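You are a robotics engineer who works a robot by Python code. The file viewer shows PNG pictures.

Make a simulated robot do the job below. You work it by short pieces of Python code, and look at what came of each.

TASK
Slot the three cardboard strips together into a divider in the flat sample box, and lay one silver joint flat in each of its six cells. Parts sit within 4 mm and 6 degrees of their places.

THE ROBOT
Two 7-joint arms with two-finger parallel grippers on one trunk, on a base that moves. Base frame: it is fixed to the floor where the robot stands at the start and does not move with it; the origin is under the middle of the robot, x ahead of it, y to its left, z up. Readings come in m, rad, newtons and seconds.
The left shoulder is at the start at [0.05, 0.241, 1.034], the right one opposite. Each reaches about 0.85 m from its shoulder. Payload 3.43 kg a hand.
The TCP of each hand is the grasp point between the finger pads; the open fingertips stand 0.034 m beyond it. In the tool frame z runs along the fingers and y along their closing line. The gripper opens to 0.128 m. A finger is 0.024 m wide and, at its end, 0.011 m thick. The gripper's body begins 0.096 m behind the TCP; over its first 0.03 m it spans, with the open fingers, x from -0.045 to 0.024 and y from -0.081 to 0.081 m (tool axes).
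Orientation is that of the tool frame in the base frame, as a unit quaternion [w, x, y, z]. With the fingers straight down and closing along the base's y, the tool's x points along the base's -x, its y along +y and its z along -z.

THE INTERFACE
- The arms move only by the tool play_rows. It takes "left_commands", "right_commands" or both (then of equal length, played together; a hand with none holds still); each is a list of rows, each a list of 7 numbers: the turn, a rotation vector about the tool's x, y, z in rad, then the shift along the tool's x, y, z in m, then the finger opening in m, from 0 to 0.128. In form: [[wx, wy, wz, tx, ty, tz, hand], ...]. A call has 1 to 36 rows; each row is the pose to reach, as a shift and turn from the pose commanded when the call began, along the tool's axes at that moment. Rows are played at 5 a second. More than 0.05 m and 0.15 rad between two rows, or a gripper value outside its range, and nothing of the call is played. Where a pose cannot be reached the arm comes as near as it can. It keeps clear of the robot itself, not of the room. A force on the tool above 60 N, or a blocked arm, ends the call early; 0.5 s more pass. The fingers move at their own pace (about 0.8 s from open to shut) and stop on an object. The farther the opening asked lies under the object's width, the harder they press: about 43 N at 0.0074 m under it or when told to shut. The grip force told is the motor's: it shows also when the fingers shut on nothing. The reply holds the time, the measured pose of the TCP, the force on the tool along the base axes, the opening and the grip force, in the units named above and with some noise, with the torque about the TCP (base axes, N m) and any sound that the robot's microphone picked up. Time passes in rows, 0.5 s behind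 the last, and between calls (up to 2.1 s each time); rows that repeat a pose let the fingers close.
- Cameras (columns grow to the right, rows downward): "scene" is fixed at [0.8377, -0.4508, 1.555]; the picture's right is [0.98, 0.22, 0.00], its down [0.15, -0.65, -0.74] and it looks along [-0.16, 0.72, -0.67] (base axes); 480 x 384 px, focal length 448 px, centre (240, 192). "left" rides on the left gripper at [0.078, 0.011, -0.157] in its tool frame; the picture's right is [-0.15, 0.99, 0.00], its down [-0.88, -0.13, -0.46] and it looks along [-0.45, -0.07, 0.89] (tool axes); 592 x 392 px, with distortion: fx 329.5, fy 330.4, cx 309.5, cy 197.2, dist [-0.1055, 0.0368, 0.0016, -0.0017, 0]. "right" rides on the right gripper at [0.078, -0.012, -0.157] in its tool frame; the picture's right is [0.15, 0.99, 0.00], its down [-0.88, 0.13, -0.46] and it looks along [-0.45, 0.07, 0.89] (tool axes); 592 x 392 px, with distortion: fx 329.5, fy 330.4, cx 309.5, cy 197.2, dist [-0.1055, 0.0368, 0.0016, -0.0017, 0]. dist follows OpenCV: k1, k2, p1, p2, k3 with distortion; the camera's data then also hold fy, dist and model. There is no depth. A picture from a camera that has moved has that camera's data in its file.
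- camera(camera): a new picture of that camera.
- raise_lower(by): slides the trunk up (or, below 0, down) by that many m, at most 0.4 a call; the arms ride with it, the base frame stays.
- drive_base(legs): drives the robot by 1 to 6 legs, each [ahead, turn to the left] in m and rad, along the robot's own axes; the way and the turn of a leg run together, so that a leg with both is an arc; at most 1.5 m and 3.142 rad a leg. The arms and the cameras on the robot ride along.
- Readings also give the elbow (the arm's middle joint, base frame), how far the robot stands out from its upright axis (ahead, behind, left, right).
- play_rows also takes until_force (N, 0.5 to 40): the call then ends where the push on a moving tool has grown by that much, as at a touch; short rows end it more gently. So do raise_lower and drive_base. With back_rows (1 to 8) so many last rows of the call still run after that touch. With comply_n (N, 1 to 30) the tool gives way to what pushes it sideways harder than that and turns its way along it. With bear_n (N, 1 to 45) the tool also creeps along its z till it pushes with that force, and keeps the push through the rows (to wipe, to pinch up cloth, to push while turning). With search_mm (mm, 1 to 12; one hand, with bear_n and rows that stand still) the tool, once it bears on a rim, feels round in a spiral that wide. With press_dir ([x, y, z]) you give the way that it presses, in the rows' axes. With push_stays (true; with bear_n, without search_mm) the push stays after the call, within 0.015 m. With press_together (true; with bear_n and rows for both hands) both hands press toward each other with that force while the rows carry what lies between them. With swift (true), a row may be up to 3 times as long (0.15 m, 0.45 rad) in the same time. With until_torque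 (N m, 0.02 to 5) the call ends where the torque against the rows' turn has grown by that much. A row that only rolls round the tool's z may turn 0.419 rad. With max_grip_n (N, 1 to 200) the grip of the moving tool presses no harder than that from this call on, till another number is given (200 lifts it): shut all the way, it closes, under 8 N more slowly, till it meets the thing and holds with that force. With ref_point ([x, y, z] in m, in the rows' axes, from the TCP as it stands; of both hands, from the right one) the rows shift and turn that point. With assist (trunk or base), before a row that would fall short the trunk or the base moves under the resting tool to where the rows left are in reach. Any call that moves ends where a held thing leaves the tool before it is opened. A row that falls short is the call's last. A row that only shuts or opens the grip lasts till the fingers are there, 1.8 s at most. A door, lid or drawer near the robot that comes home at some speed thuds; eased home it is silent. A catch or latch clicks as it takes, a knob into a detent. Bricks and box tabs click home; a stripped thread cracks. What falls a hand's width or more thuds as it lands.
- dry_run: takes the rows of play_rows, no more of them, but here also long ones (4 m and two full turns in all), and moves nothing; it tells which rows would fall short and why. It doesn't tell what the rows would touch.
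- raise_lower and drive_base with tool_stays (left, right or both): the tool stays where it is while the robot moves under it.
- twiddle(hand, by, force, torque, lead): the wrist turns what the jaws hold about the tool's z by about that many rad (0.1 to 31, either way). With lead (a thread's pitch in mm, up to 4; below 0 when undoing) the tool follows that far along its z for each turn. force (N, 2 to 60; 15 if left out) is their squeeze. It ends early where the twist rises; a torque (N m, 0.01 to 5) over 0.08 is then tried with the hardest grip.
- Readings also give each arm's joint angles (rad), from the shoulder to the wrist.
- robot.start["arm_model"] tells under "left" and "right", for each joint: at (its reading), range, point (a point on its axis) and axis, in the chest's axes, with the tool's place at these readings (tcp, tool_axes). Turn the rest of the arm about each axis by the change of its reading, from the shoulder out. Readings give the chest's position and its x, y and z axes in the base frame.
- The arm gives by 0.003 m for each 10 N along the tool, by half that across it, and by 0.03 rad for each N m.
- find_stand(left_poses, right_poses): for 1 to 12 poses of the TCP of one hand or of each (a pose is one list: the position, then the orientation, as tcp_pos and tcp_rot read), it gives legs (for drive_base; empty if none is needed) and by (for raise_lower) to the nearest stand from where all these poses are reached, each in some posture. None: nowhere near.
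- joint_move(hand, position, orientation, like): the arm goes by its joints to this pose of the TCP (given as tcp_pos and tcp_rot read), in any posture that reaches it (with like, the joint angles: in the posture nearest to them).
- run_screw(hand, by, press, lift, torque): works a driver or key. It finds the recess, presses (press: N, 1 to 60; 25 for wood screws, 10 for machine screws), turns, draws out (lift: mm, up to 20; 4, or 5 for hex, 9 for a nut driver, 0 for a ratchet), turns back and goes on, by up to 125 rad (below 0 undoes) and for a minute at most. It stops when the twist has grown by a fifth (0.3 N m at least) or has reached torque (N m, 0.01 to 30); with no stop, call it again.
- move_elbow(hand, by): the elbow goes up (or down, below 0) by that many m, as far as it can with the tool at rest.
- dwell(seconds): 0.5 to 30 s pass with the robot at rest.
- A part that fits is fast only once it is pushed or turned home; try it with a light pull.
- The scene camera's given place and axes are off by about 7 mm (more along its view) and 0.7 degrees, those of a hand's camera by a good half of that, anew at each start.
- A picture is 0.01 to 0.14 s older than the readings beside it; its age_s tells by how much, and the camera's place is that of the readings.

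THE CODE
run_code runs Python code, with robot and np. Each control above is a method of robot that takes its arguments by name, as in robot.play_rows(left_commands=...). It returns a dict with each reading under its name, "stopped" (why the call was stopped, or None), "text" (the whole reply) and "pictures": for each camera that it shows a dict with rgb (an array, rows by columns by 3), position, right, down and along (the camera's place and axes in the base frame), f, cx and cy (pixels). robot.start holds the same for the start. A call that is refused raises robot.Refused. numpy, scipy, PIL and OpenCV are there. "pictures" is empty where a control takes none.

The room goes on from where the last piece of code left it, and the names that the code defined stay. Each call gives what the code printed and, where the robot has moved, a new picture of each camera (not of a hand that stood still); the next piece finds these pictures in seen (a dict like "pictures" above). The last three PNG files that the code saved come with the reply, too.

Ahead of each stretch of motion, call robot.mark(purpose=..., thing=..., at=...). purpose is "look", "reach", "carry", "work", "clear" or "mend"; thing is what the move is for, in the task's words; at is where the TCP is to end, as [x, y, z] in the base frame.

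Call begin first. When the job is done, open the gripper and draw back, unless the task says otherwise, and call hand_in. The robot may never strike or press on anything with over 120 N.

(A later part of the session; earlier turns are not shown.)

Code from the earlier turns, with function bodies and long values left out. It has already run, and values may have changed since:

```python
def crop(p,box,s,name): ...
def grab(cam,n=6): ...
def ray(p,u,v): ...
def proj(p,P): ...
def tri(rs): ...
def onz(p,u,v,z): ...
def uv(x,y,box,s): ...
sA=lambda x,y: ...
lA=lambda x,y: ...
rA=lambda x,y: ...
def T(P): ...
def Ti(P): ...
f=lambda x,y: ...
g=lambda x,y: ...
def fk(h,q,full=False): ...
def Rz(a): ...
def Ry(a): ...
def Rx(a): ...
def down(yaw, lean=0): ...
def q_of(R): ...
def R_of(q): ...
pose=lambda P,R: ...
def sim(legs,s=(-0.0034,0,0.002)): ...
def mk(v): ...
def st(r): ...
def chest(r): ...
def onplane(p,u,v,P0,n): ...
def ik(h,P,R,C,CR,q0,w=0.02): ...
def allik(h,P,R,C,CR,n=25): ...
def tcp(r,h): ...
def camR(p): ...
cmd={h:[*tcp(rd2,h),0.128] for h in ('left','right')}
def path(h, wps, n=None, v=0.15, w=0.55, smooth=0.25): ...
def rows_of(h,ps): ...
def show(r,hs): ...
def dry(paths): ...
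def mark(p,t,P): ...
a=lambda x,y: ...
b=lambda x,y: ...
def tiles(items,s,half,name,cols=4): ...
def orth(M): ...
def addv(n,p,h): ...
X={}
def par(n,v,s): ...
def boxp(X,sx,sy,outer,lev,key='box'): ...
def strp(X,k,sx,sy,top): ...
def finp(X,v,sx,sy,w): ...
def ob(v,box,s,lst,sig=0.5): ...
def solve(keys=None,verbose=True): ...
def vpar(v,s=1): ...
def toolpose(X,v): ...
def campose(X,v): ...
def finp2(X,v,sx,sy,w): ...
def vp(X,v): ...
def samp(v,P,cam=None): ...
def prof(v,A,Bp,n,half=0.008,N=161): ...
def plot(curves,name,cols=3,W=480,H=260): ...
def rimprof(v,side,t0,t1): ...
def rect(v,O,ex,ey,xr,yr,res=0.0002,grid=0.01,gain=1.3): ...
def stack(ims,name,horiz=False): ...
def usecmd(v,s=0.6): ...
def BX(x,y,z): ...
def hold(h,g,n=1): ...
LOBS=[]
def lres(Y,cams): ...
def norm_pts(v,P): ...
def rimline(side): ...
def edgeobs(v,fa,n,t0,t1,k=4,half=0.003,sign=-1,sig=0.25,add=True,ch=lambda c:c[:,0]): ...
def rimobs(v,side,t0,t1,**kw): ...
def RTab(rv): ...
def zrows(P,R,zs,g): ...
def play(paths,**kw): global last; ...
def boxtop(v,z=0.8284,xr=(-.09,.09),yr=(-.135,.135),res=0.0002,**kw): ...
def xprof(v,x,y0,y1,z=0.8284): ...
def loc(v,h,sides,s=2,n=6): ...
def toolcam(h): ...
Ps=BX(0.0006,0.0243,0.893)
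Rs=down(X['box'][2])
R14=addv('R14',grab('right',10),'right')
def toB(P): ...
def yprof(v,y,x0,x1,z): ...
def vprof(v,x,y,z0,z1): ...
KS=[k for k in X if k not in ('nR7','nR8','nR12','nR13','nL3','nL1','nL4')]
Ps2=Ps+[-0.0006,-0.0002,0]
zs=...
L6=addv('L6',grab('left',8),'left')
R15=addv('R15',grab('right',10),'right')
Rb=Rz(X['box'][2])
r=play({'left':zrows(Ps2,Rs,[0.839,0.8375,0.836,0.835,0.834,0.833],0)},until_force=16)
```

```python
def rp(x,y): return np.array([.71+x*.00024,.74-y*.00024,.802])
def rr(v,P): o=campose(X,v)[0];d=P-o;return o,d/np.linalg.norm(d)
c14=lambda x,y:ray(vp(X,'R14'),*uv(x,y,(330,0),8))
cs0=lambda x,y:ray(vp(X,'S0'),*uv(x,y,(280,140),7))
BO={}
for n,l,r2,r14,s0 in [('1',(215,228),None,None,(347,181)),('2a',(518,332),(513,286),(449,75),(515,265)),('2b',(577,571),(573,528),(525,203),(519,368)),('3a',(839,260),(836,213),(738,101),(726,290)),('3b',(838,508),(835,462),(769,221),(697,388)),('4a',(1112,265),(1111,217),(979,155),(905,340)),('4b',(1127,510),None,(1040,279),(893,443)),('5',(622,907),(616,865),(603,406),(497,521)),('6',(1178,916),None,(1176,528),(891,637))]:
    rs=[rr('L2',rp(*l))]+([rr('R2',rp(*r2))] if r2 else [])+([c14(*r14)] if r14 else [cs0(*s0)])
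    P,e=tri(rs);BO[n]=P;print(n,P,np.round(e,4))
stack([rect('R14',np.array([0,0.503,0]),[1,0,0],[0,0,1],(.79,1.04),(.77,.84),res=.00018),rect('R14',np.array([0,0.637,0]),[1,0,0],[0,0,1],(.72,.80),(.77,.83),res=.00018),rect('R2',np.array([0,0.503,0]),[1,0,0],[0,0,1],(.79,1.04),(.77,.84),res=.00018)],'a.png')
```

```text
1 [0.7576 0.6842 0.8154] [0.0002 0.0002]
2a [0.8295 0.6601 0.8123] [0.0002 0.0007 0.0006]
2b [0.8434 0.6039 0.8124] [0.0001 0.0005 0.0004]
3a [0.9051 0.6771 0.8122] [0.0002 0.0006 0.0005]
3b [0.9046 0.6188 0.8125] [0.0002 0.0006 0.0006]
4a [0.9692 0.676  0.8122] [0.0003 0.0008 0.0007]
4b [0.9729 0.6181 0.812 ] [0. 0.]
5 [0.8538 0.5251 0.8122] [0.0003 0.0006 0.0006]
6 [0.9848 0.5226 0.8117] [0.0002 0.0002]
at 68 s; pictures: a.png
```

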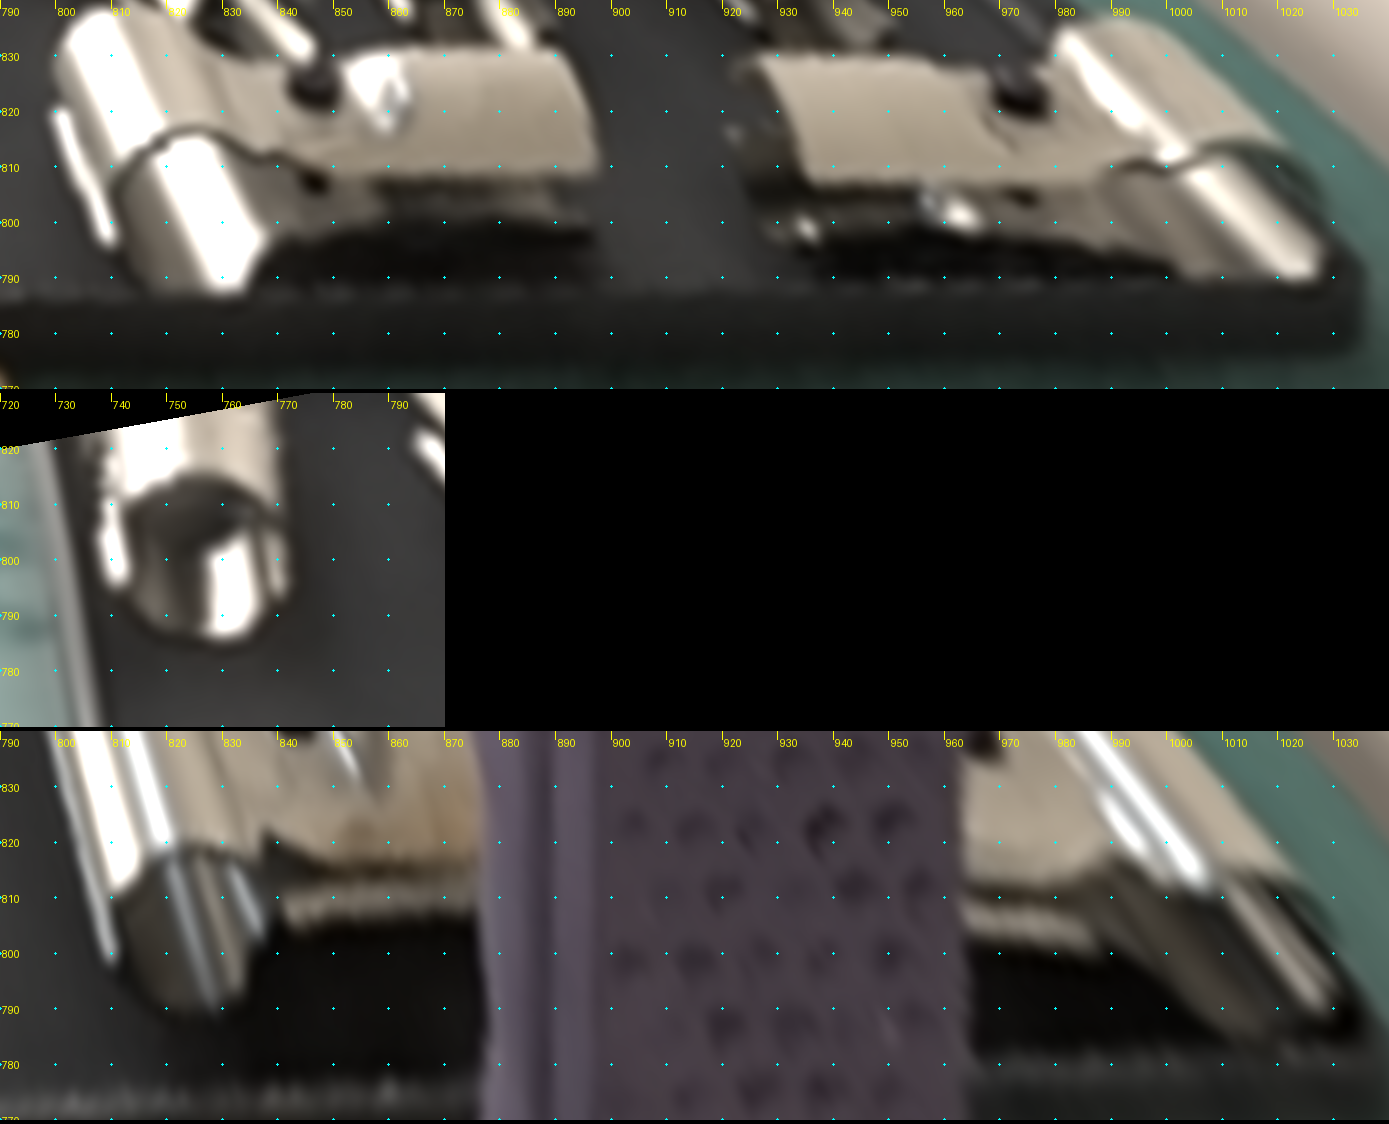

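```python
mark('clear','short cardboard strip',[Ps2[0],Ps2[1],0.9])
r=play({'left':hold('left',0.022)})
J5=np.array([0.8248,0.5247,0.838]);y5=0.015
mark('reach','silver joint',J5)
ps=path('left',[([Ps2[0],Ps2[1],0.905],Rs,.035),([J5[0],J5[1],0.90],down(y5),.058),([J5[0],J5[1],0.865],down(y5),.058)],v=0.15,smooth=0.2)
dry({'left':ps})
r=play({'left':ps})
L7=addv('L7',grab('left',6),'left');usecmd('L7',2)
def jview(v,c,yaw,z,xr=(-.08,.08),yr=(-.035,.035)):
    R=Rz(yaw);return rect(v,np.array([c[0],c[1],z]),R[:,0],R[:,1],xr,yr,res=.00012,gain=1.1)
stack([jview('L7',J5,y5,0.8155,(-.04,.1)),jview('L7',J5,y5,0.803,(-.04,.1))],'a.png')
crop(grab('right',6),(170,20,430,200),5.5,'b.png')
```

```text
t 68.6 stopped: None chest [0.3535 0.3419 1.034 ]
left T [0.6773 0.3433 0.8407] err [-0.0006 -0.0007  0.    ] roterr [ 0.0002 -0.002   0.0015] F [ 0.1554 -0.7848  0.4   ] M [-0.055  -0.0313  0.01  ] grip 0.0225 0.0 q [2.234, 0.119, -2.028, 1.974, -1.025, 1.047, -1.646]
   left_mean force [-0.06, 0.0, 0.34]
   right_mean force [0.2, 0.16, 0.02]
   left joints allow a turn about the tool's z of [1.396, -2.967]
every row is in reach
t 71.8 stopped: None chest [0.3546 0.3415 1.0325]
left T [0.8255 0.5245 0.8649] err [ 0.0007 -0.0002 -0.0001] roterr [-0.0022  0.0018  0.0042] F [0.001  0.5099 0.4   ] M [0.0177 0.0137 0.03  ] grip 0.0574 0.1 q [2.147, 0.571, -2.147, 1.689, -1.107, 1.304, -2.229]
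   left joints allow a turn about the tool's z of [0.873, -5.411]
at 72 s; pictures: scene, left, a.png, b.png
```

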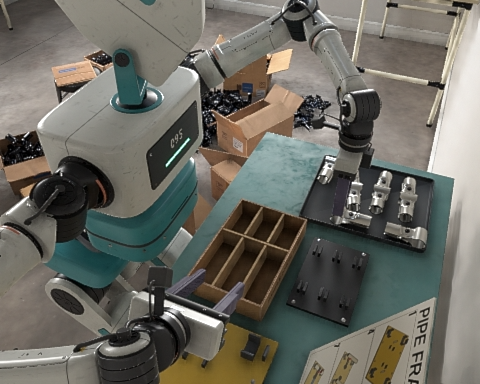

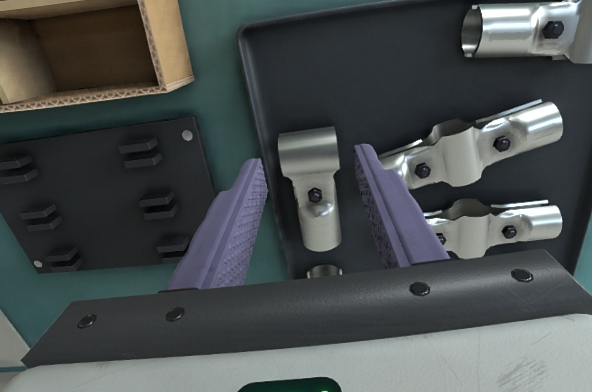

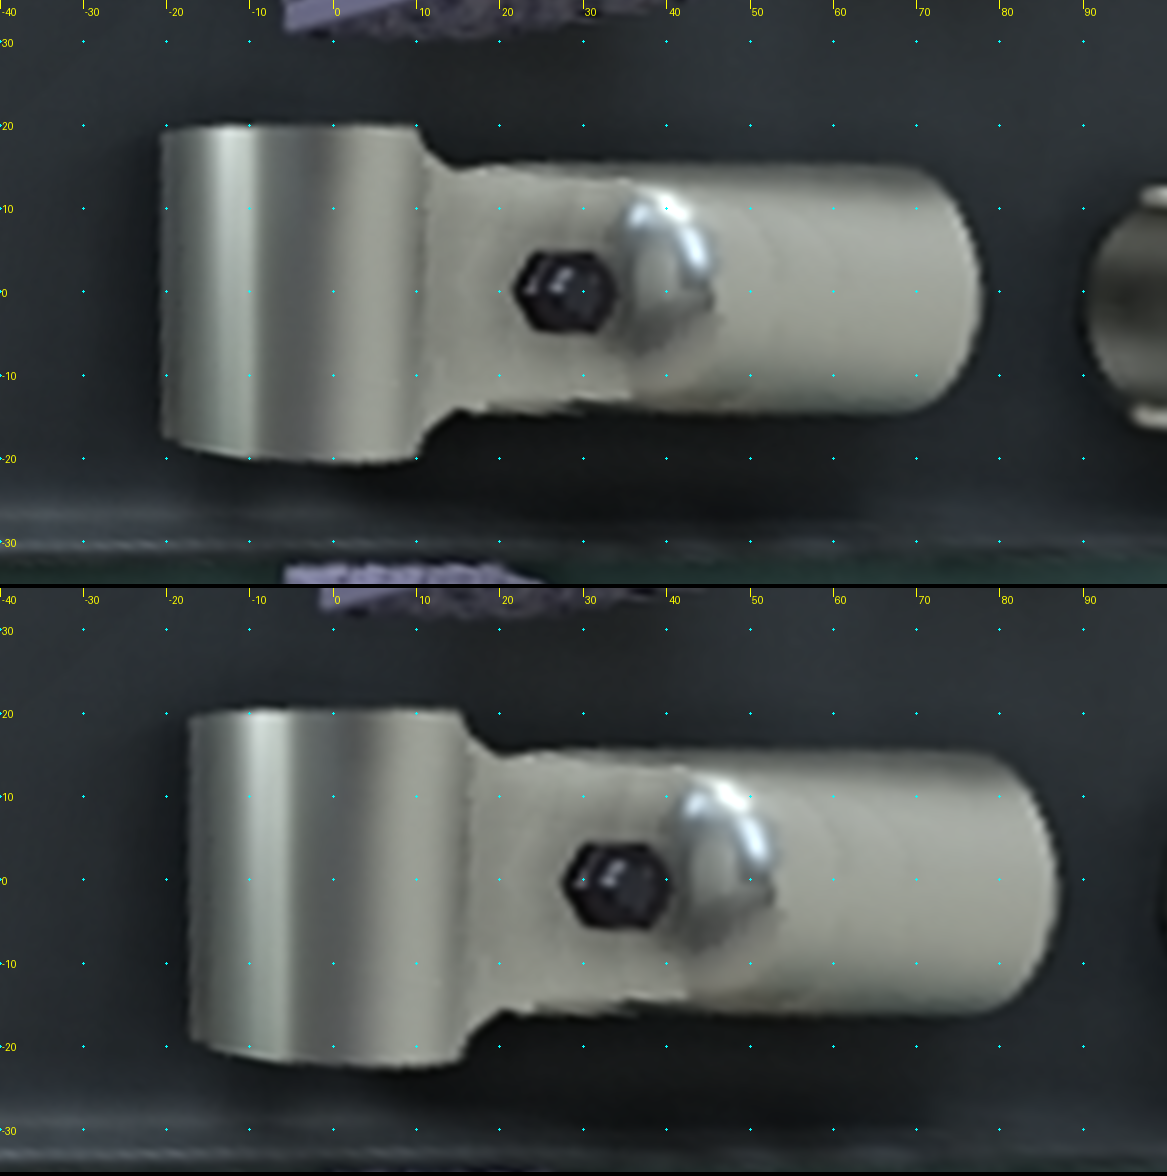

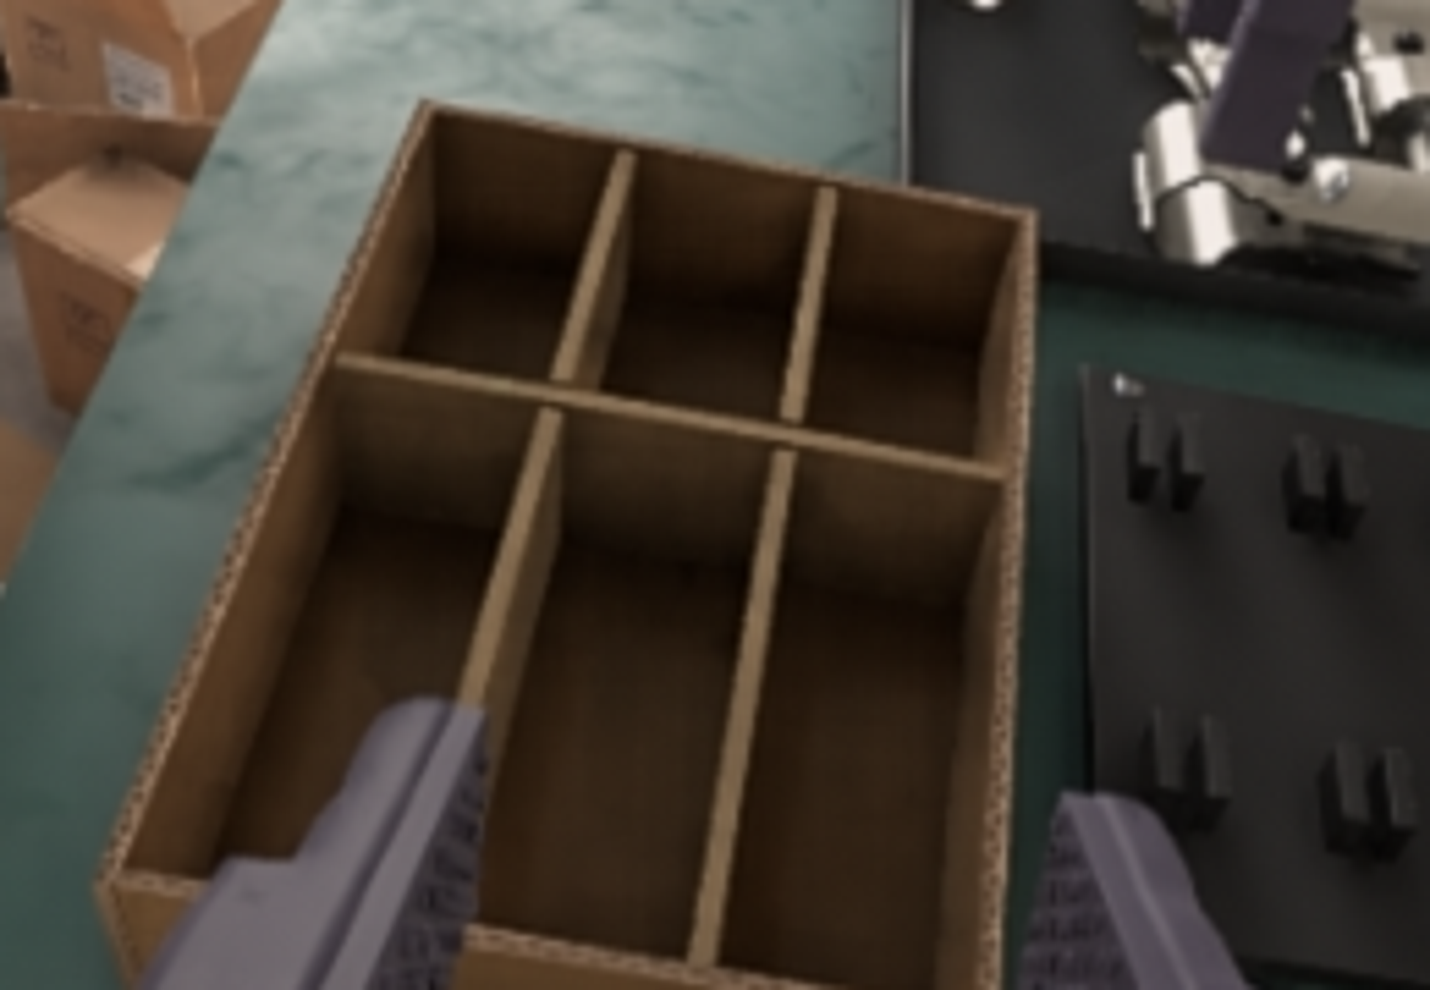

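```python
r=play({'left':path('left',[([J5[0],J5[1],0.855],down(y5),.05),(J5,down(y5),.05)],v=0.025)},until_force=4)
if not r['stopped']:
    r=play({'left':hold('left',0.0)})
L8=addv('L8',grab('left',6),'left');usecmd('L8',2)
jview('L8',J5,y5,0.8155,(-.04,.1)).save('a.png')
crop(grab('right',6),(330,0,510,100),8,'b.png')
```

```text
t 73.8 stopped: None chest [0.3545 0.3425 1.0339]
left T [0.8254 0.525  0.8368] err [ 0.0006  0.0003 -0.0012] roterr [-0.0022  0.0018  0.0042] F [0.1379 0.3331 1.    ] M [-0.0176  0.0373  0.    ] grip 0.0508 0.1 q [2.105, 0.562, -2.182, 1.705, -1.141, 1.237, -2.215]
   left joints allow a turn about the tool's z of [0.873, -5.411]
t 75.0 stopped: None chest [0.3545 0.3425 1.0339]
left T [0.8253 0.5251 0.8367] err [ 0.0005  0.0004 -0.0013] roterr [-0.0042  0.0016  0.0042] F [-0.0379  0.7061  0.3   ] M [-0.0079 -0.0118  0.02  ] grip 0.0391 42.8 q [2.105, 0.564, -2.182, 1.705, -1.141, 1.237, -2.215]
   left_mean force [0.15, -0.11, 0.18]
   right_mean force [-0.2, -0.02, -0.07]
   left joints allow a turn about the tool's z of [0.873, -5.411]
at 75 s; pictures: scene, left, a.png, b.png
```

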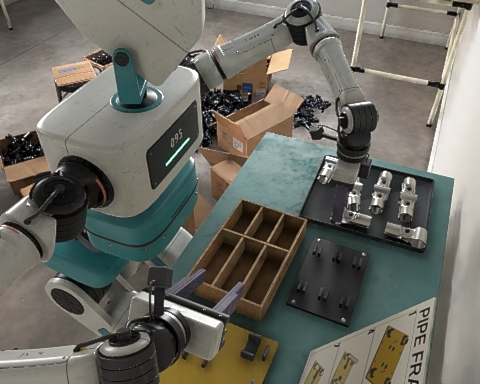

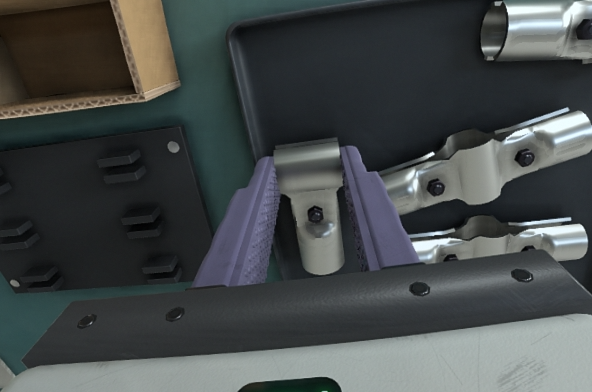

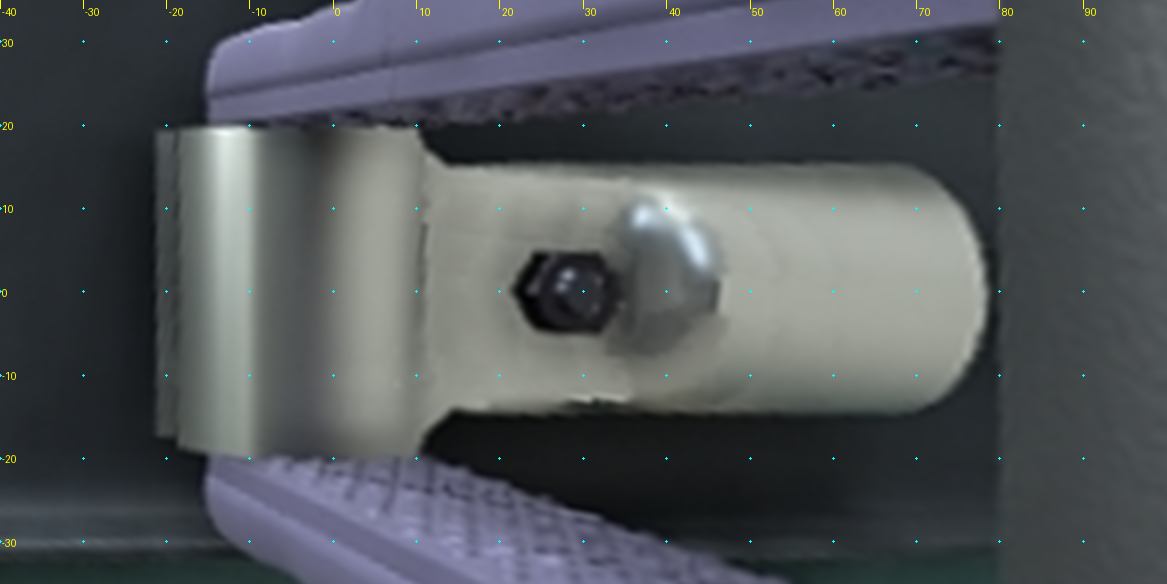

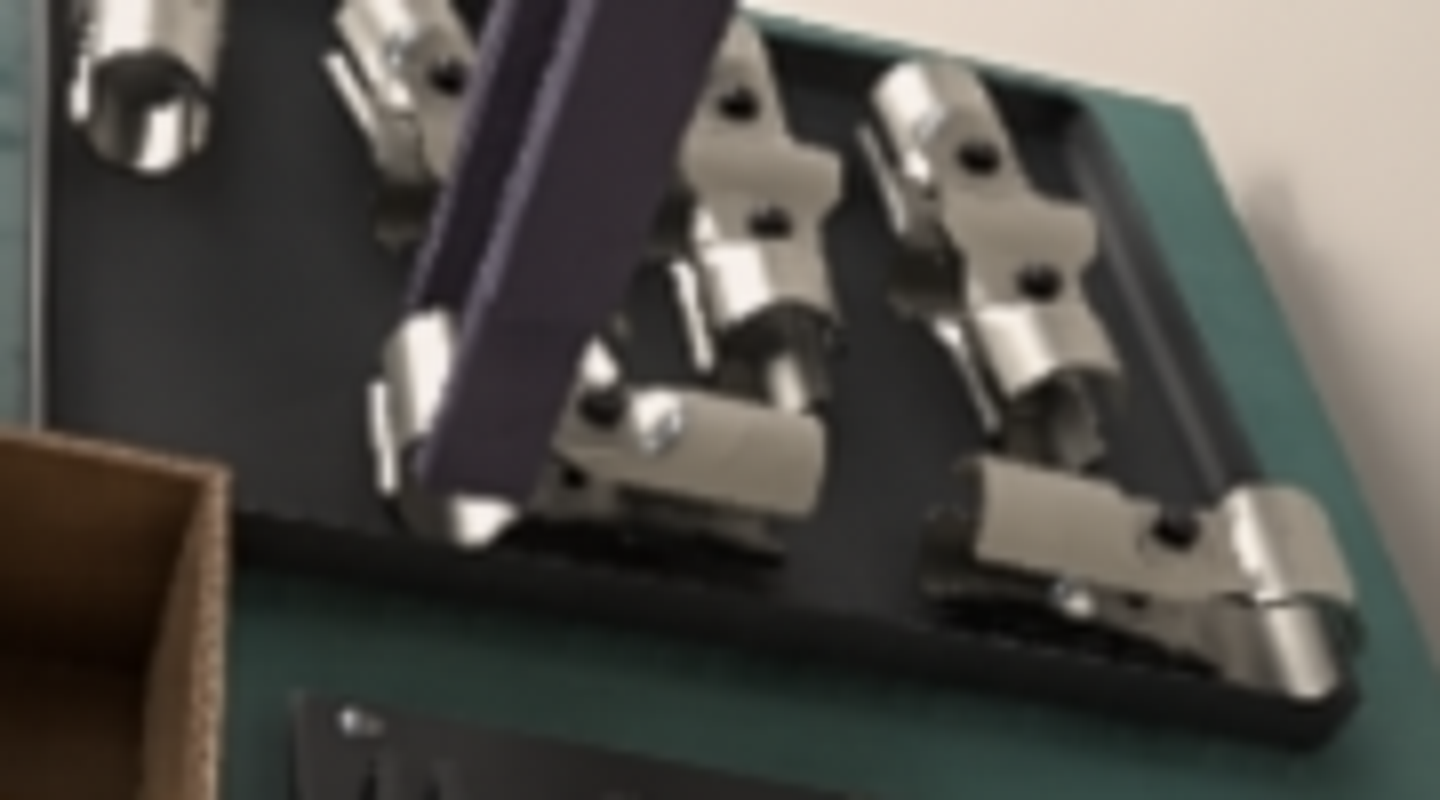

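```python
by=X['box'][2];Rj=down(np.pi/2+by)
CX=[-0.0542,0.00065,0.0548];CYs,CYl=0.0766,-0.0525
Pj=BX(CX[1],CYs-0.031,0.891)
mark('carry','silver joint',[Pj[0],Pj[1],0.865])
ps=path('left',[([J5[0],J5[1],0.915],down(y5),0),([Pj[0],Pj[1],0.912],Rj,0),(Pj,Rj,0)],v=0.12,w=0.6,smooth=0.2)
dry({'left':ps})
r=play({'left':ps});print(T(r['left_elbow']))
L9=addv('L9',grab('left',6),'left');usecmd('L9',2)
def cellview(v,cx,cy,zj,L=0.085):
    c=BX(cx,cy,0);stack([jview(v,c,np.pi/2+by,zj,(-L,L),(-.04,.04)),jview(v,c,np.pi/2+by,0.8305,(-L,L),(-.04,.04))],'a.png')
cellview('L9',CX[1],CYs,0.8155+0.053)
crop(grab('right',6),(170,0,430,180),5.5,'b.png')
```

```text
every row is in reach
t 79.3 stopped: None chest [0.3538 0.3413 1.0345]
left T [0.6797 0.3633 0.8908] err [ 0.0004 -0.0023 -0.0002] roterr [0.     0.     0.0003] F [ 0.4118 -0.0204 -1.4   ] M [ 0.0019 -0.0098  0.01  ] grip 0.0391 42.5 q [2.548, 0.101, -2.19, 1.986, -0.66, 0.967, -0.375]
   left joints allow a turn about the tool's z of [2.967, -1.92]
[0.583  0.6046 1.2823]
at 79 s; pictures: scene, left, a.png, b.png
```

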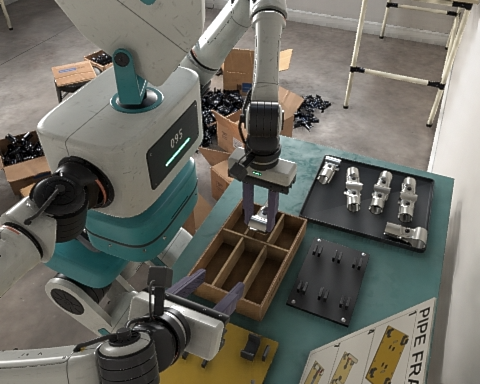

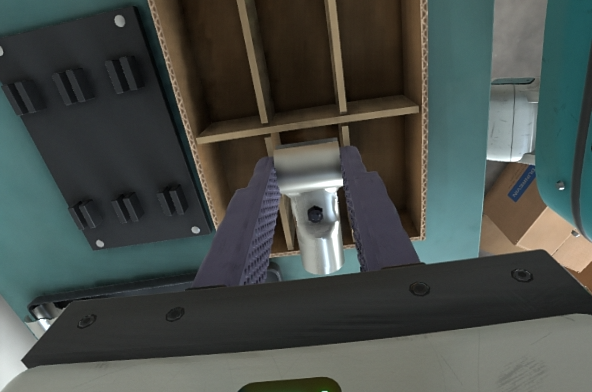

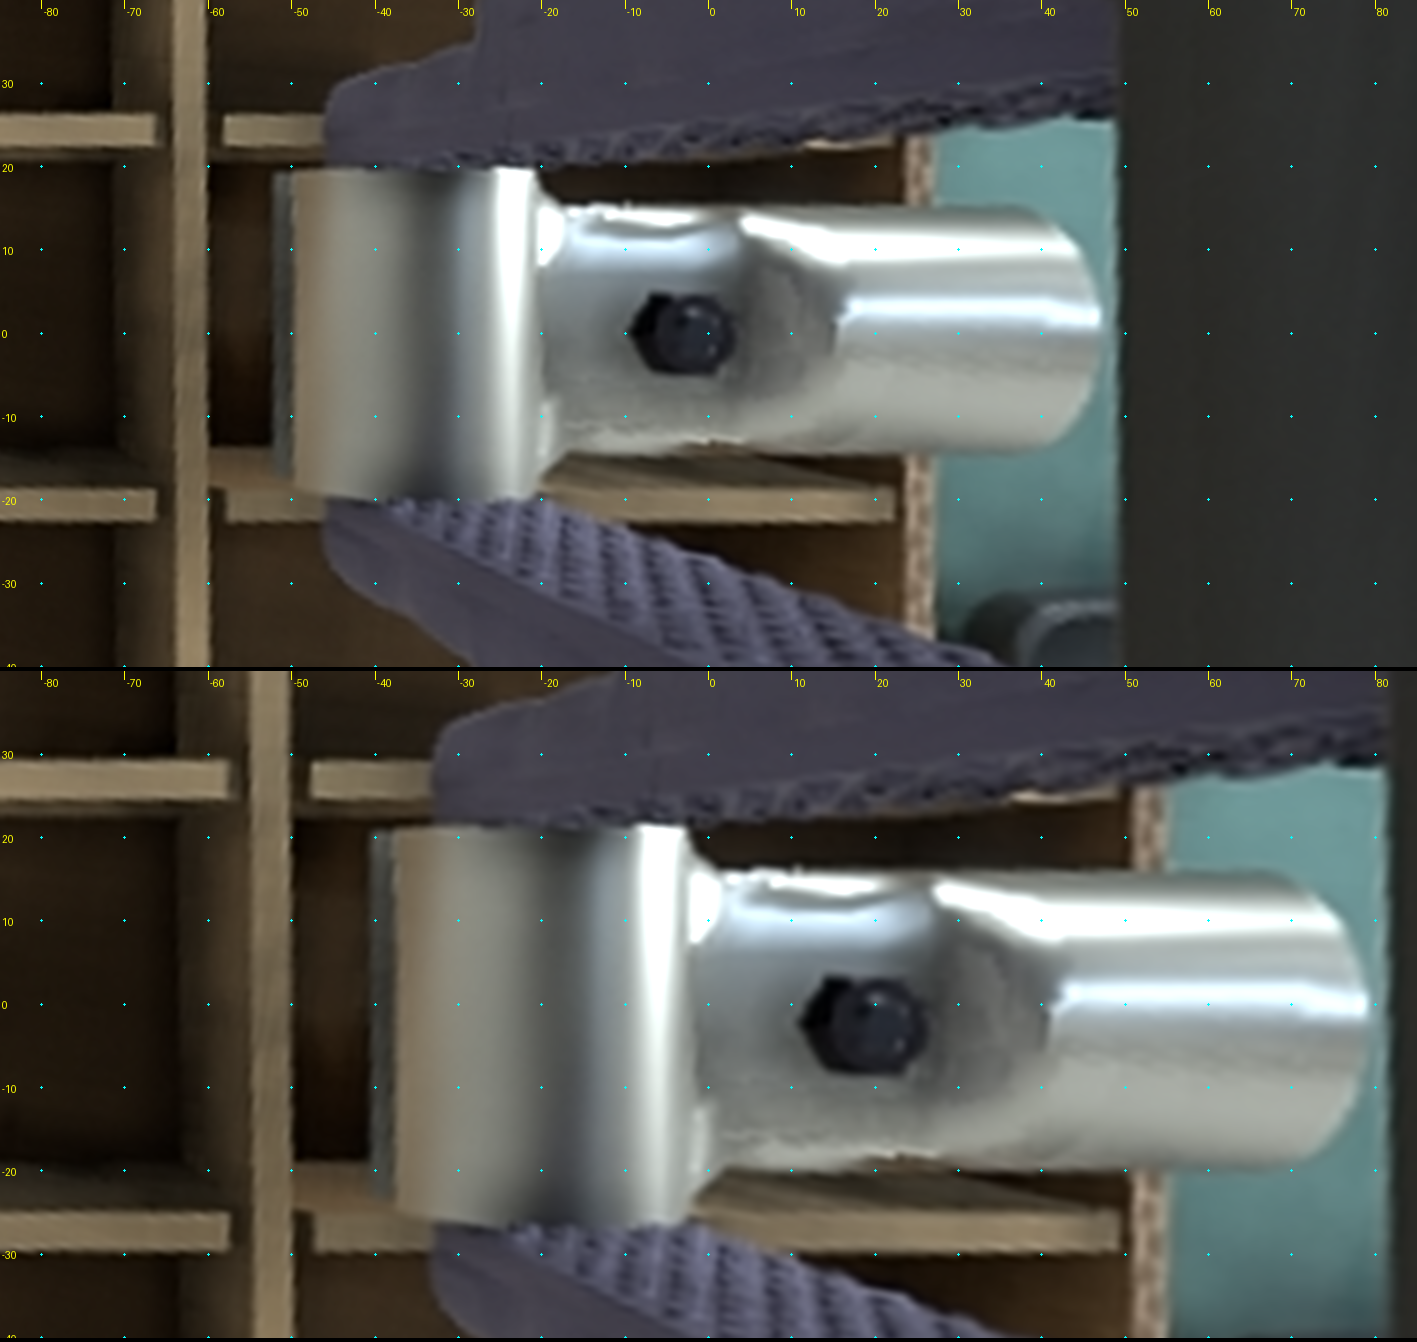

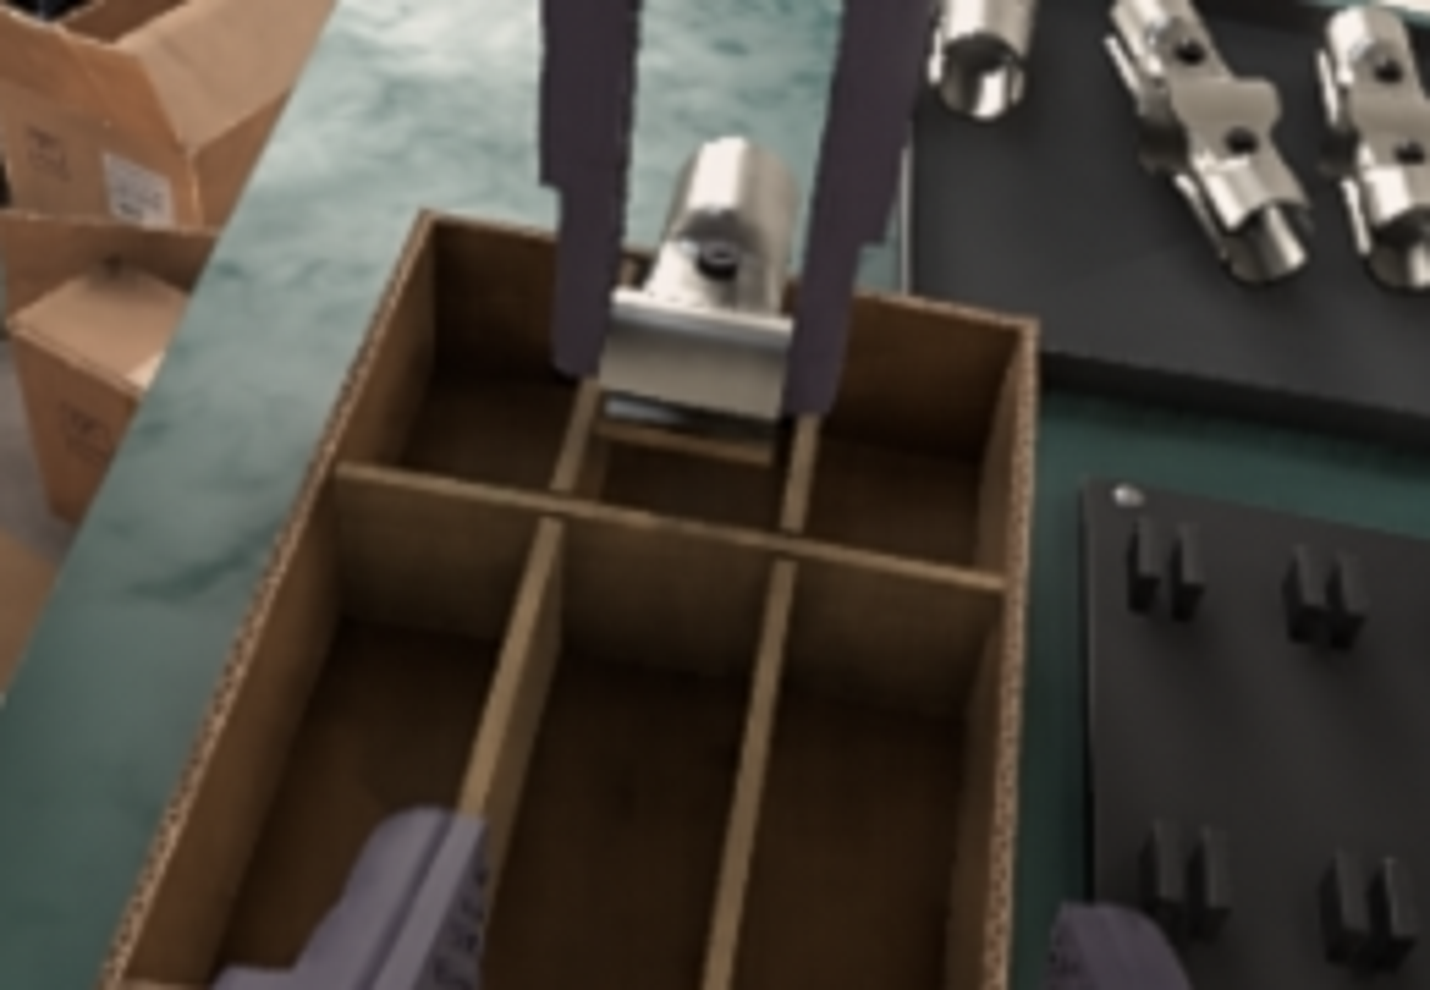

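```python
r=play({'left':path('left',[([Pj[0],Pj[1]+0.0003,0.864],Rj,0)],v=0.025)},until_force=3)
if not r['stopped']:
    mark('clear','silver joint',[Pj[0],Pj[1],0.89])
    r=play({'left':hold('left',0.05)})
L10=addv('L10',grab('left',6),'left');usecmd('L10',2)
cellview('L10',CX[1],CYs,0.816)
crop(grab('right',6),(170,0,430,180),5.5,'b.png')
```

```text
t 81.4 stopped: None chest [0.3539 0.3412 1.0345]
left T [0.6784 0.3663 0.863 ] err [-0.0009  0.0004 -0.001 ] roterr [0.     0.     0.0003] F [-0.7275 -0.9596 -1.    ] M [-0.0746 -0.0352 -0.04  ] grip 0.0391 43.2 q [2.506, 0.068, -2.225, 2.009, -0.705, 0.892, -0.346]
   left joints allow a turn about the tool's z of [2.967, -1.92]
t 82.1 stopped: None chest [0.3539 0.3412 1.0345]
left T [0.6784 0.3663 0.8631] err [-0.0009  0.0004 -0.0009] roterr [0.     0.     0.0003] F [-0.371  0.844 -0.5  ] M [ 0.0275  0.0156 -0.01  ] grip 0.0503 0.1 q [2.506, 0.068, -2.225, 2.009, -0.705, 0.89, -0.346]
   left_mean force [0.01, -0.05, -0.49]
   right_mean force [0.19, -0.14, 0.01]
   left joints allow a turn about the tool's z of [2.967, -1.92]
at 82 s; pictures: scene, left, a.png, b.png
```

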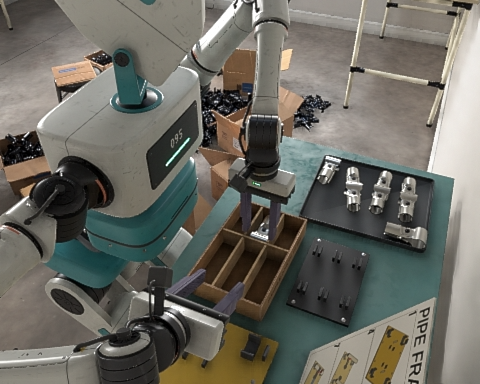

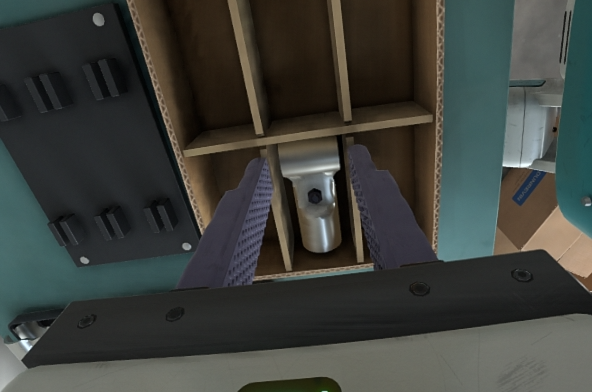

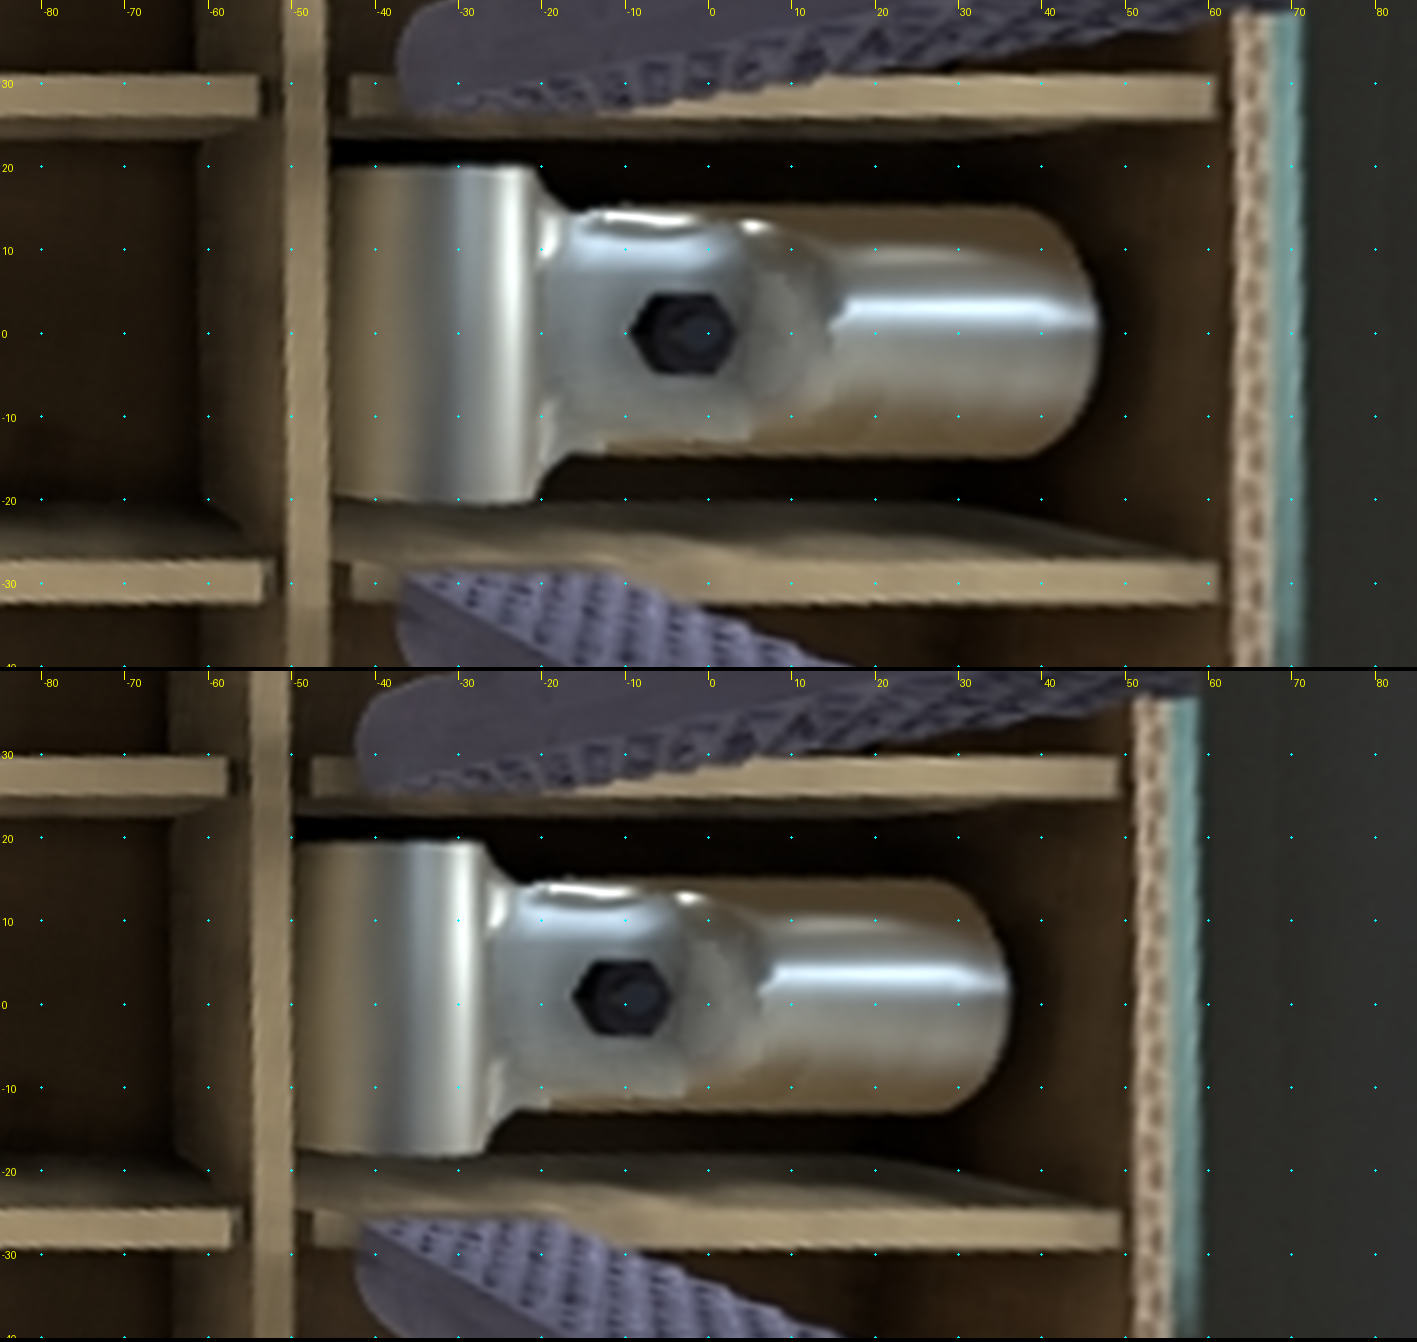

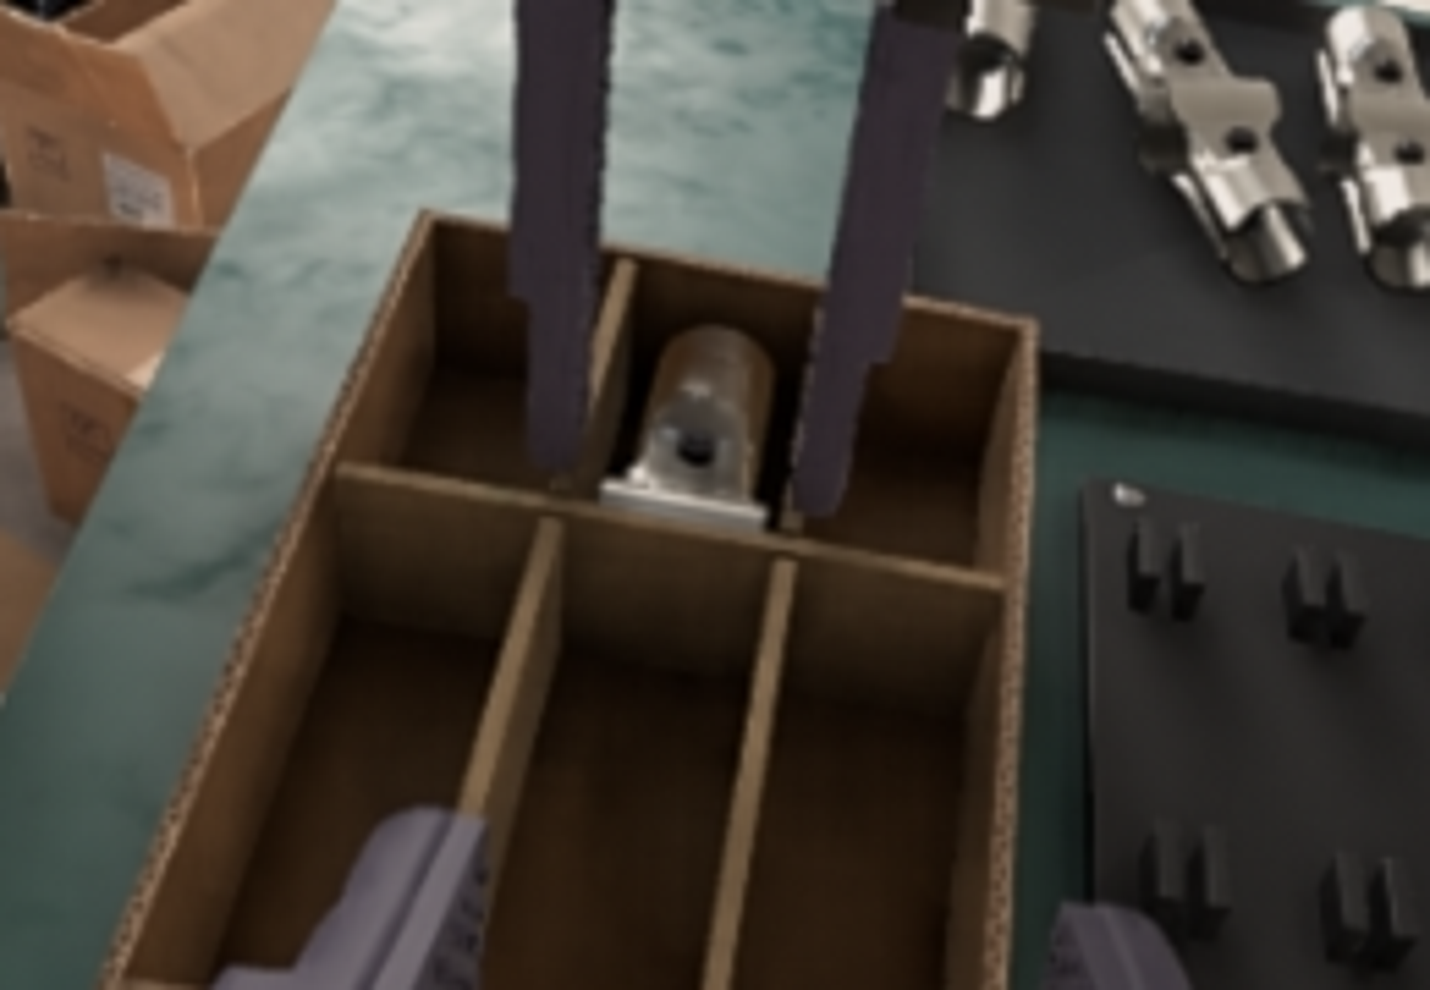

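```python
JJ={}
for k in '234':
    a_,b_=BO[k+'a'],BO[k+'b'];JJ[k]=(np.r_[(a_+b_)[:2]/2,0.8385],np.arctan2(*(a_-b_)[1::-1]))
print(JJ)
cnt=[20]
def snap():
    cnt[0]+=1;v='L%d'%cnt[0];addv(v,grab('left',5),'left');usecmd(v,2);return v
def reach(J,R,g=0.05):
    P0=T(cmd['left'][0]);mark('reach','silver joint',J)
    ps=path('left',[([P0[0],P0[1],0.90],cmd['left'][1],g),([J[0],J[1],0.895],R,g),([J[0],J[1],0.86],R,g)],v=0.17,w=0.6,smooth=0.18)
    d=robot.dry_run(left_commands=rows_of('left',ps))['text'];print(d);assert d.startswith('every')
    return play({'left':ps})
J,yj=JJ['2'];r=reach(J,down(yj));v=snap()
stack([jview(v,J,yj,0.8155),jview('L7',J,yj,0.8155)],'a.png')
```

```text
{'2': (array([0.8365, 0.632 , 0.8385]), np.float64(1.813523121199671)), '3': (array([0.9049, 0.648 , 0.8385]), np.float64(1.5626352122011502)), '4': (array([0.971 , 0.647 , 0.8385]), np.float64(1.6341964043159733))}
every row is in reach
t 85.3 stopped: None chest [0.3538 0.3413 1.0344]
left T [0.8343 0.632  0.8601] err [-0.0021 -0.      0.0001] roterr [ 0.0028  0.0006 -0.002 ] F [0.1962 0.0388 0.    ] M [-0.0177 -0.0137  0.03  ] grip 0.0503 0.1 q [2.143, 0.803, -2.187, 1.653, -1.197, 1.374, -0.66]
   left joints allow a turn about the tool's z of [2.269, -3.665]
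at 85 s; pictures: scene, left, a.png
```

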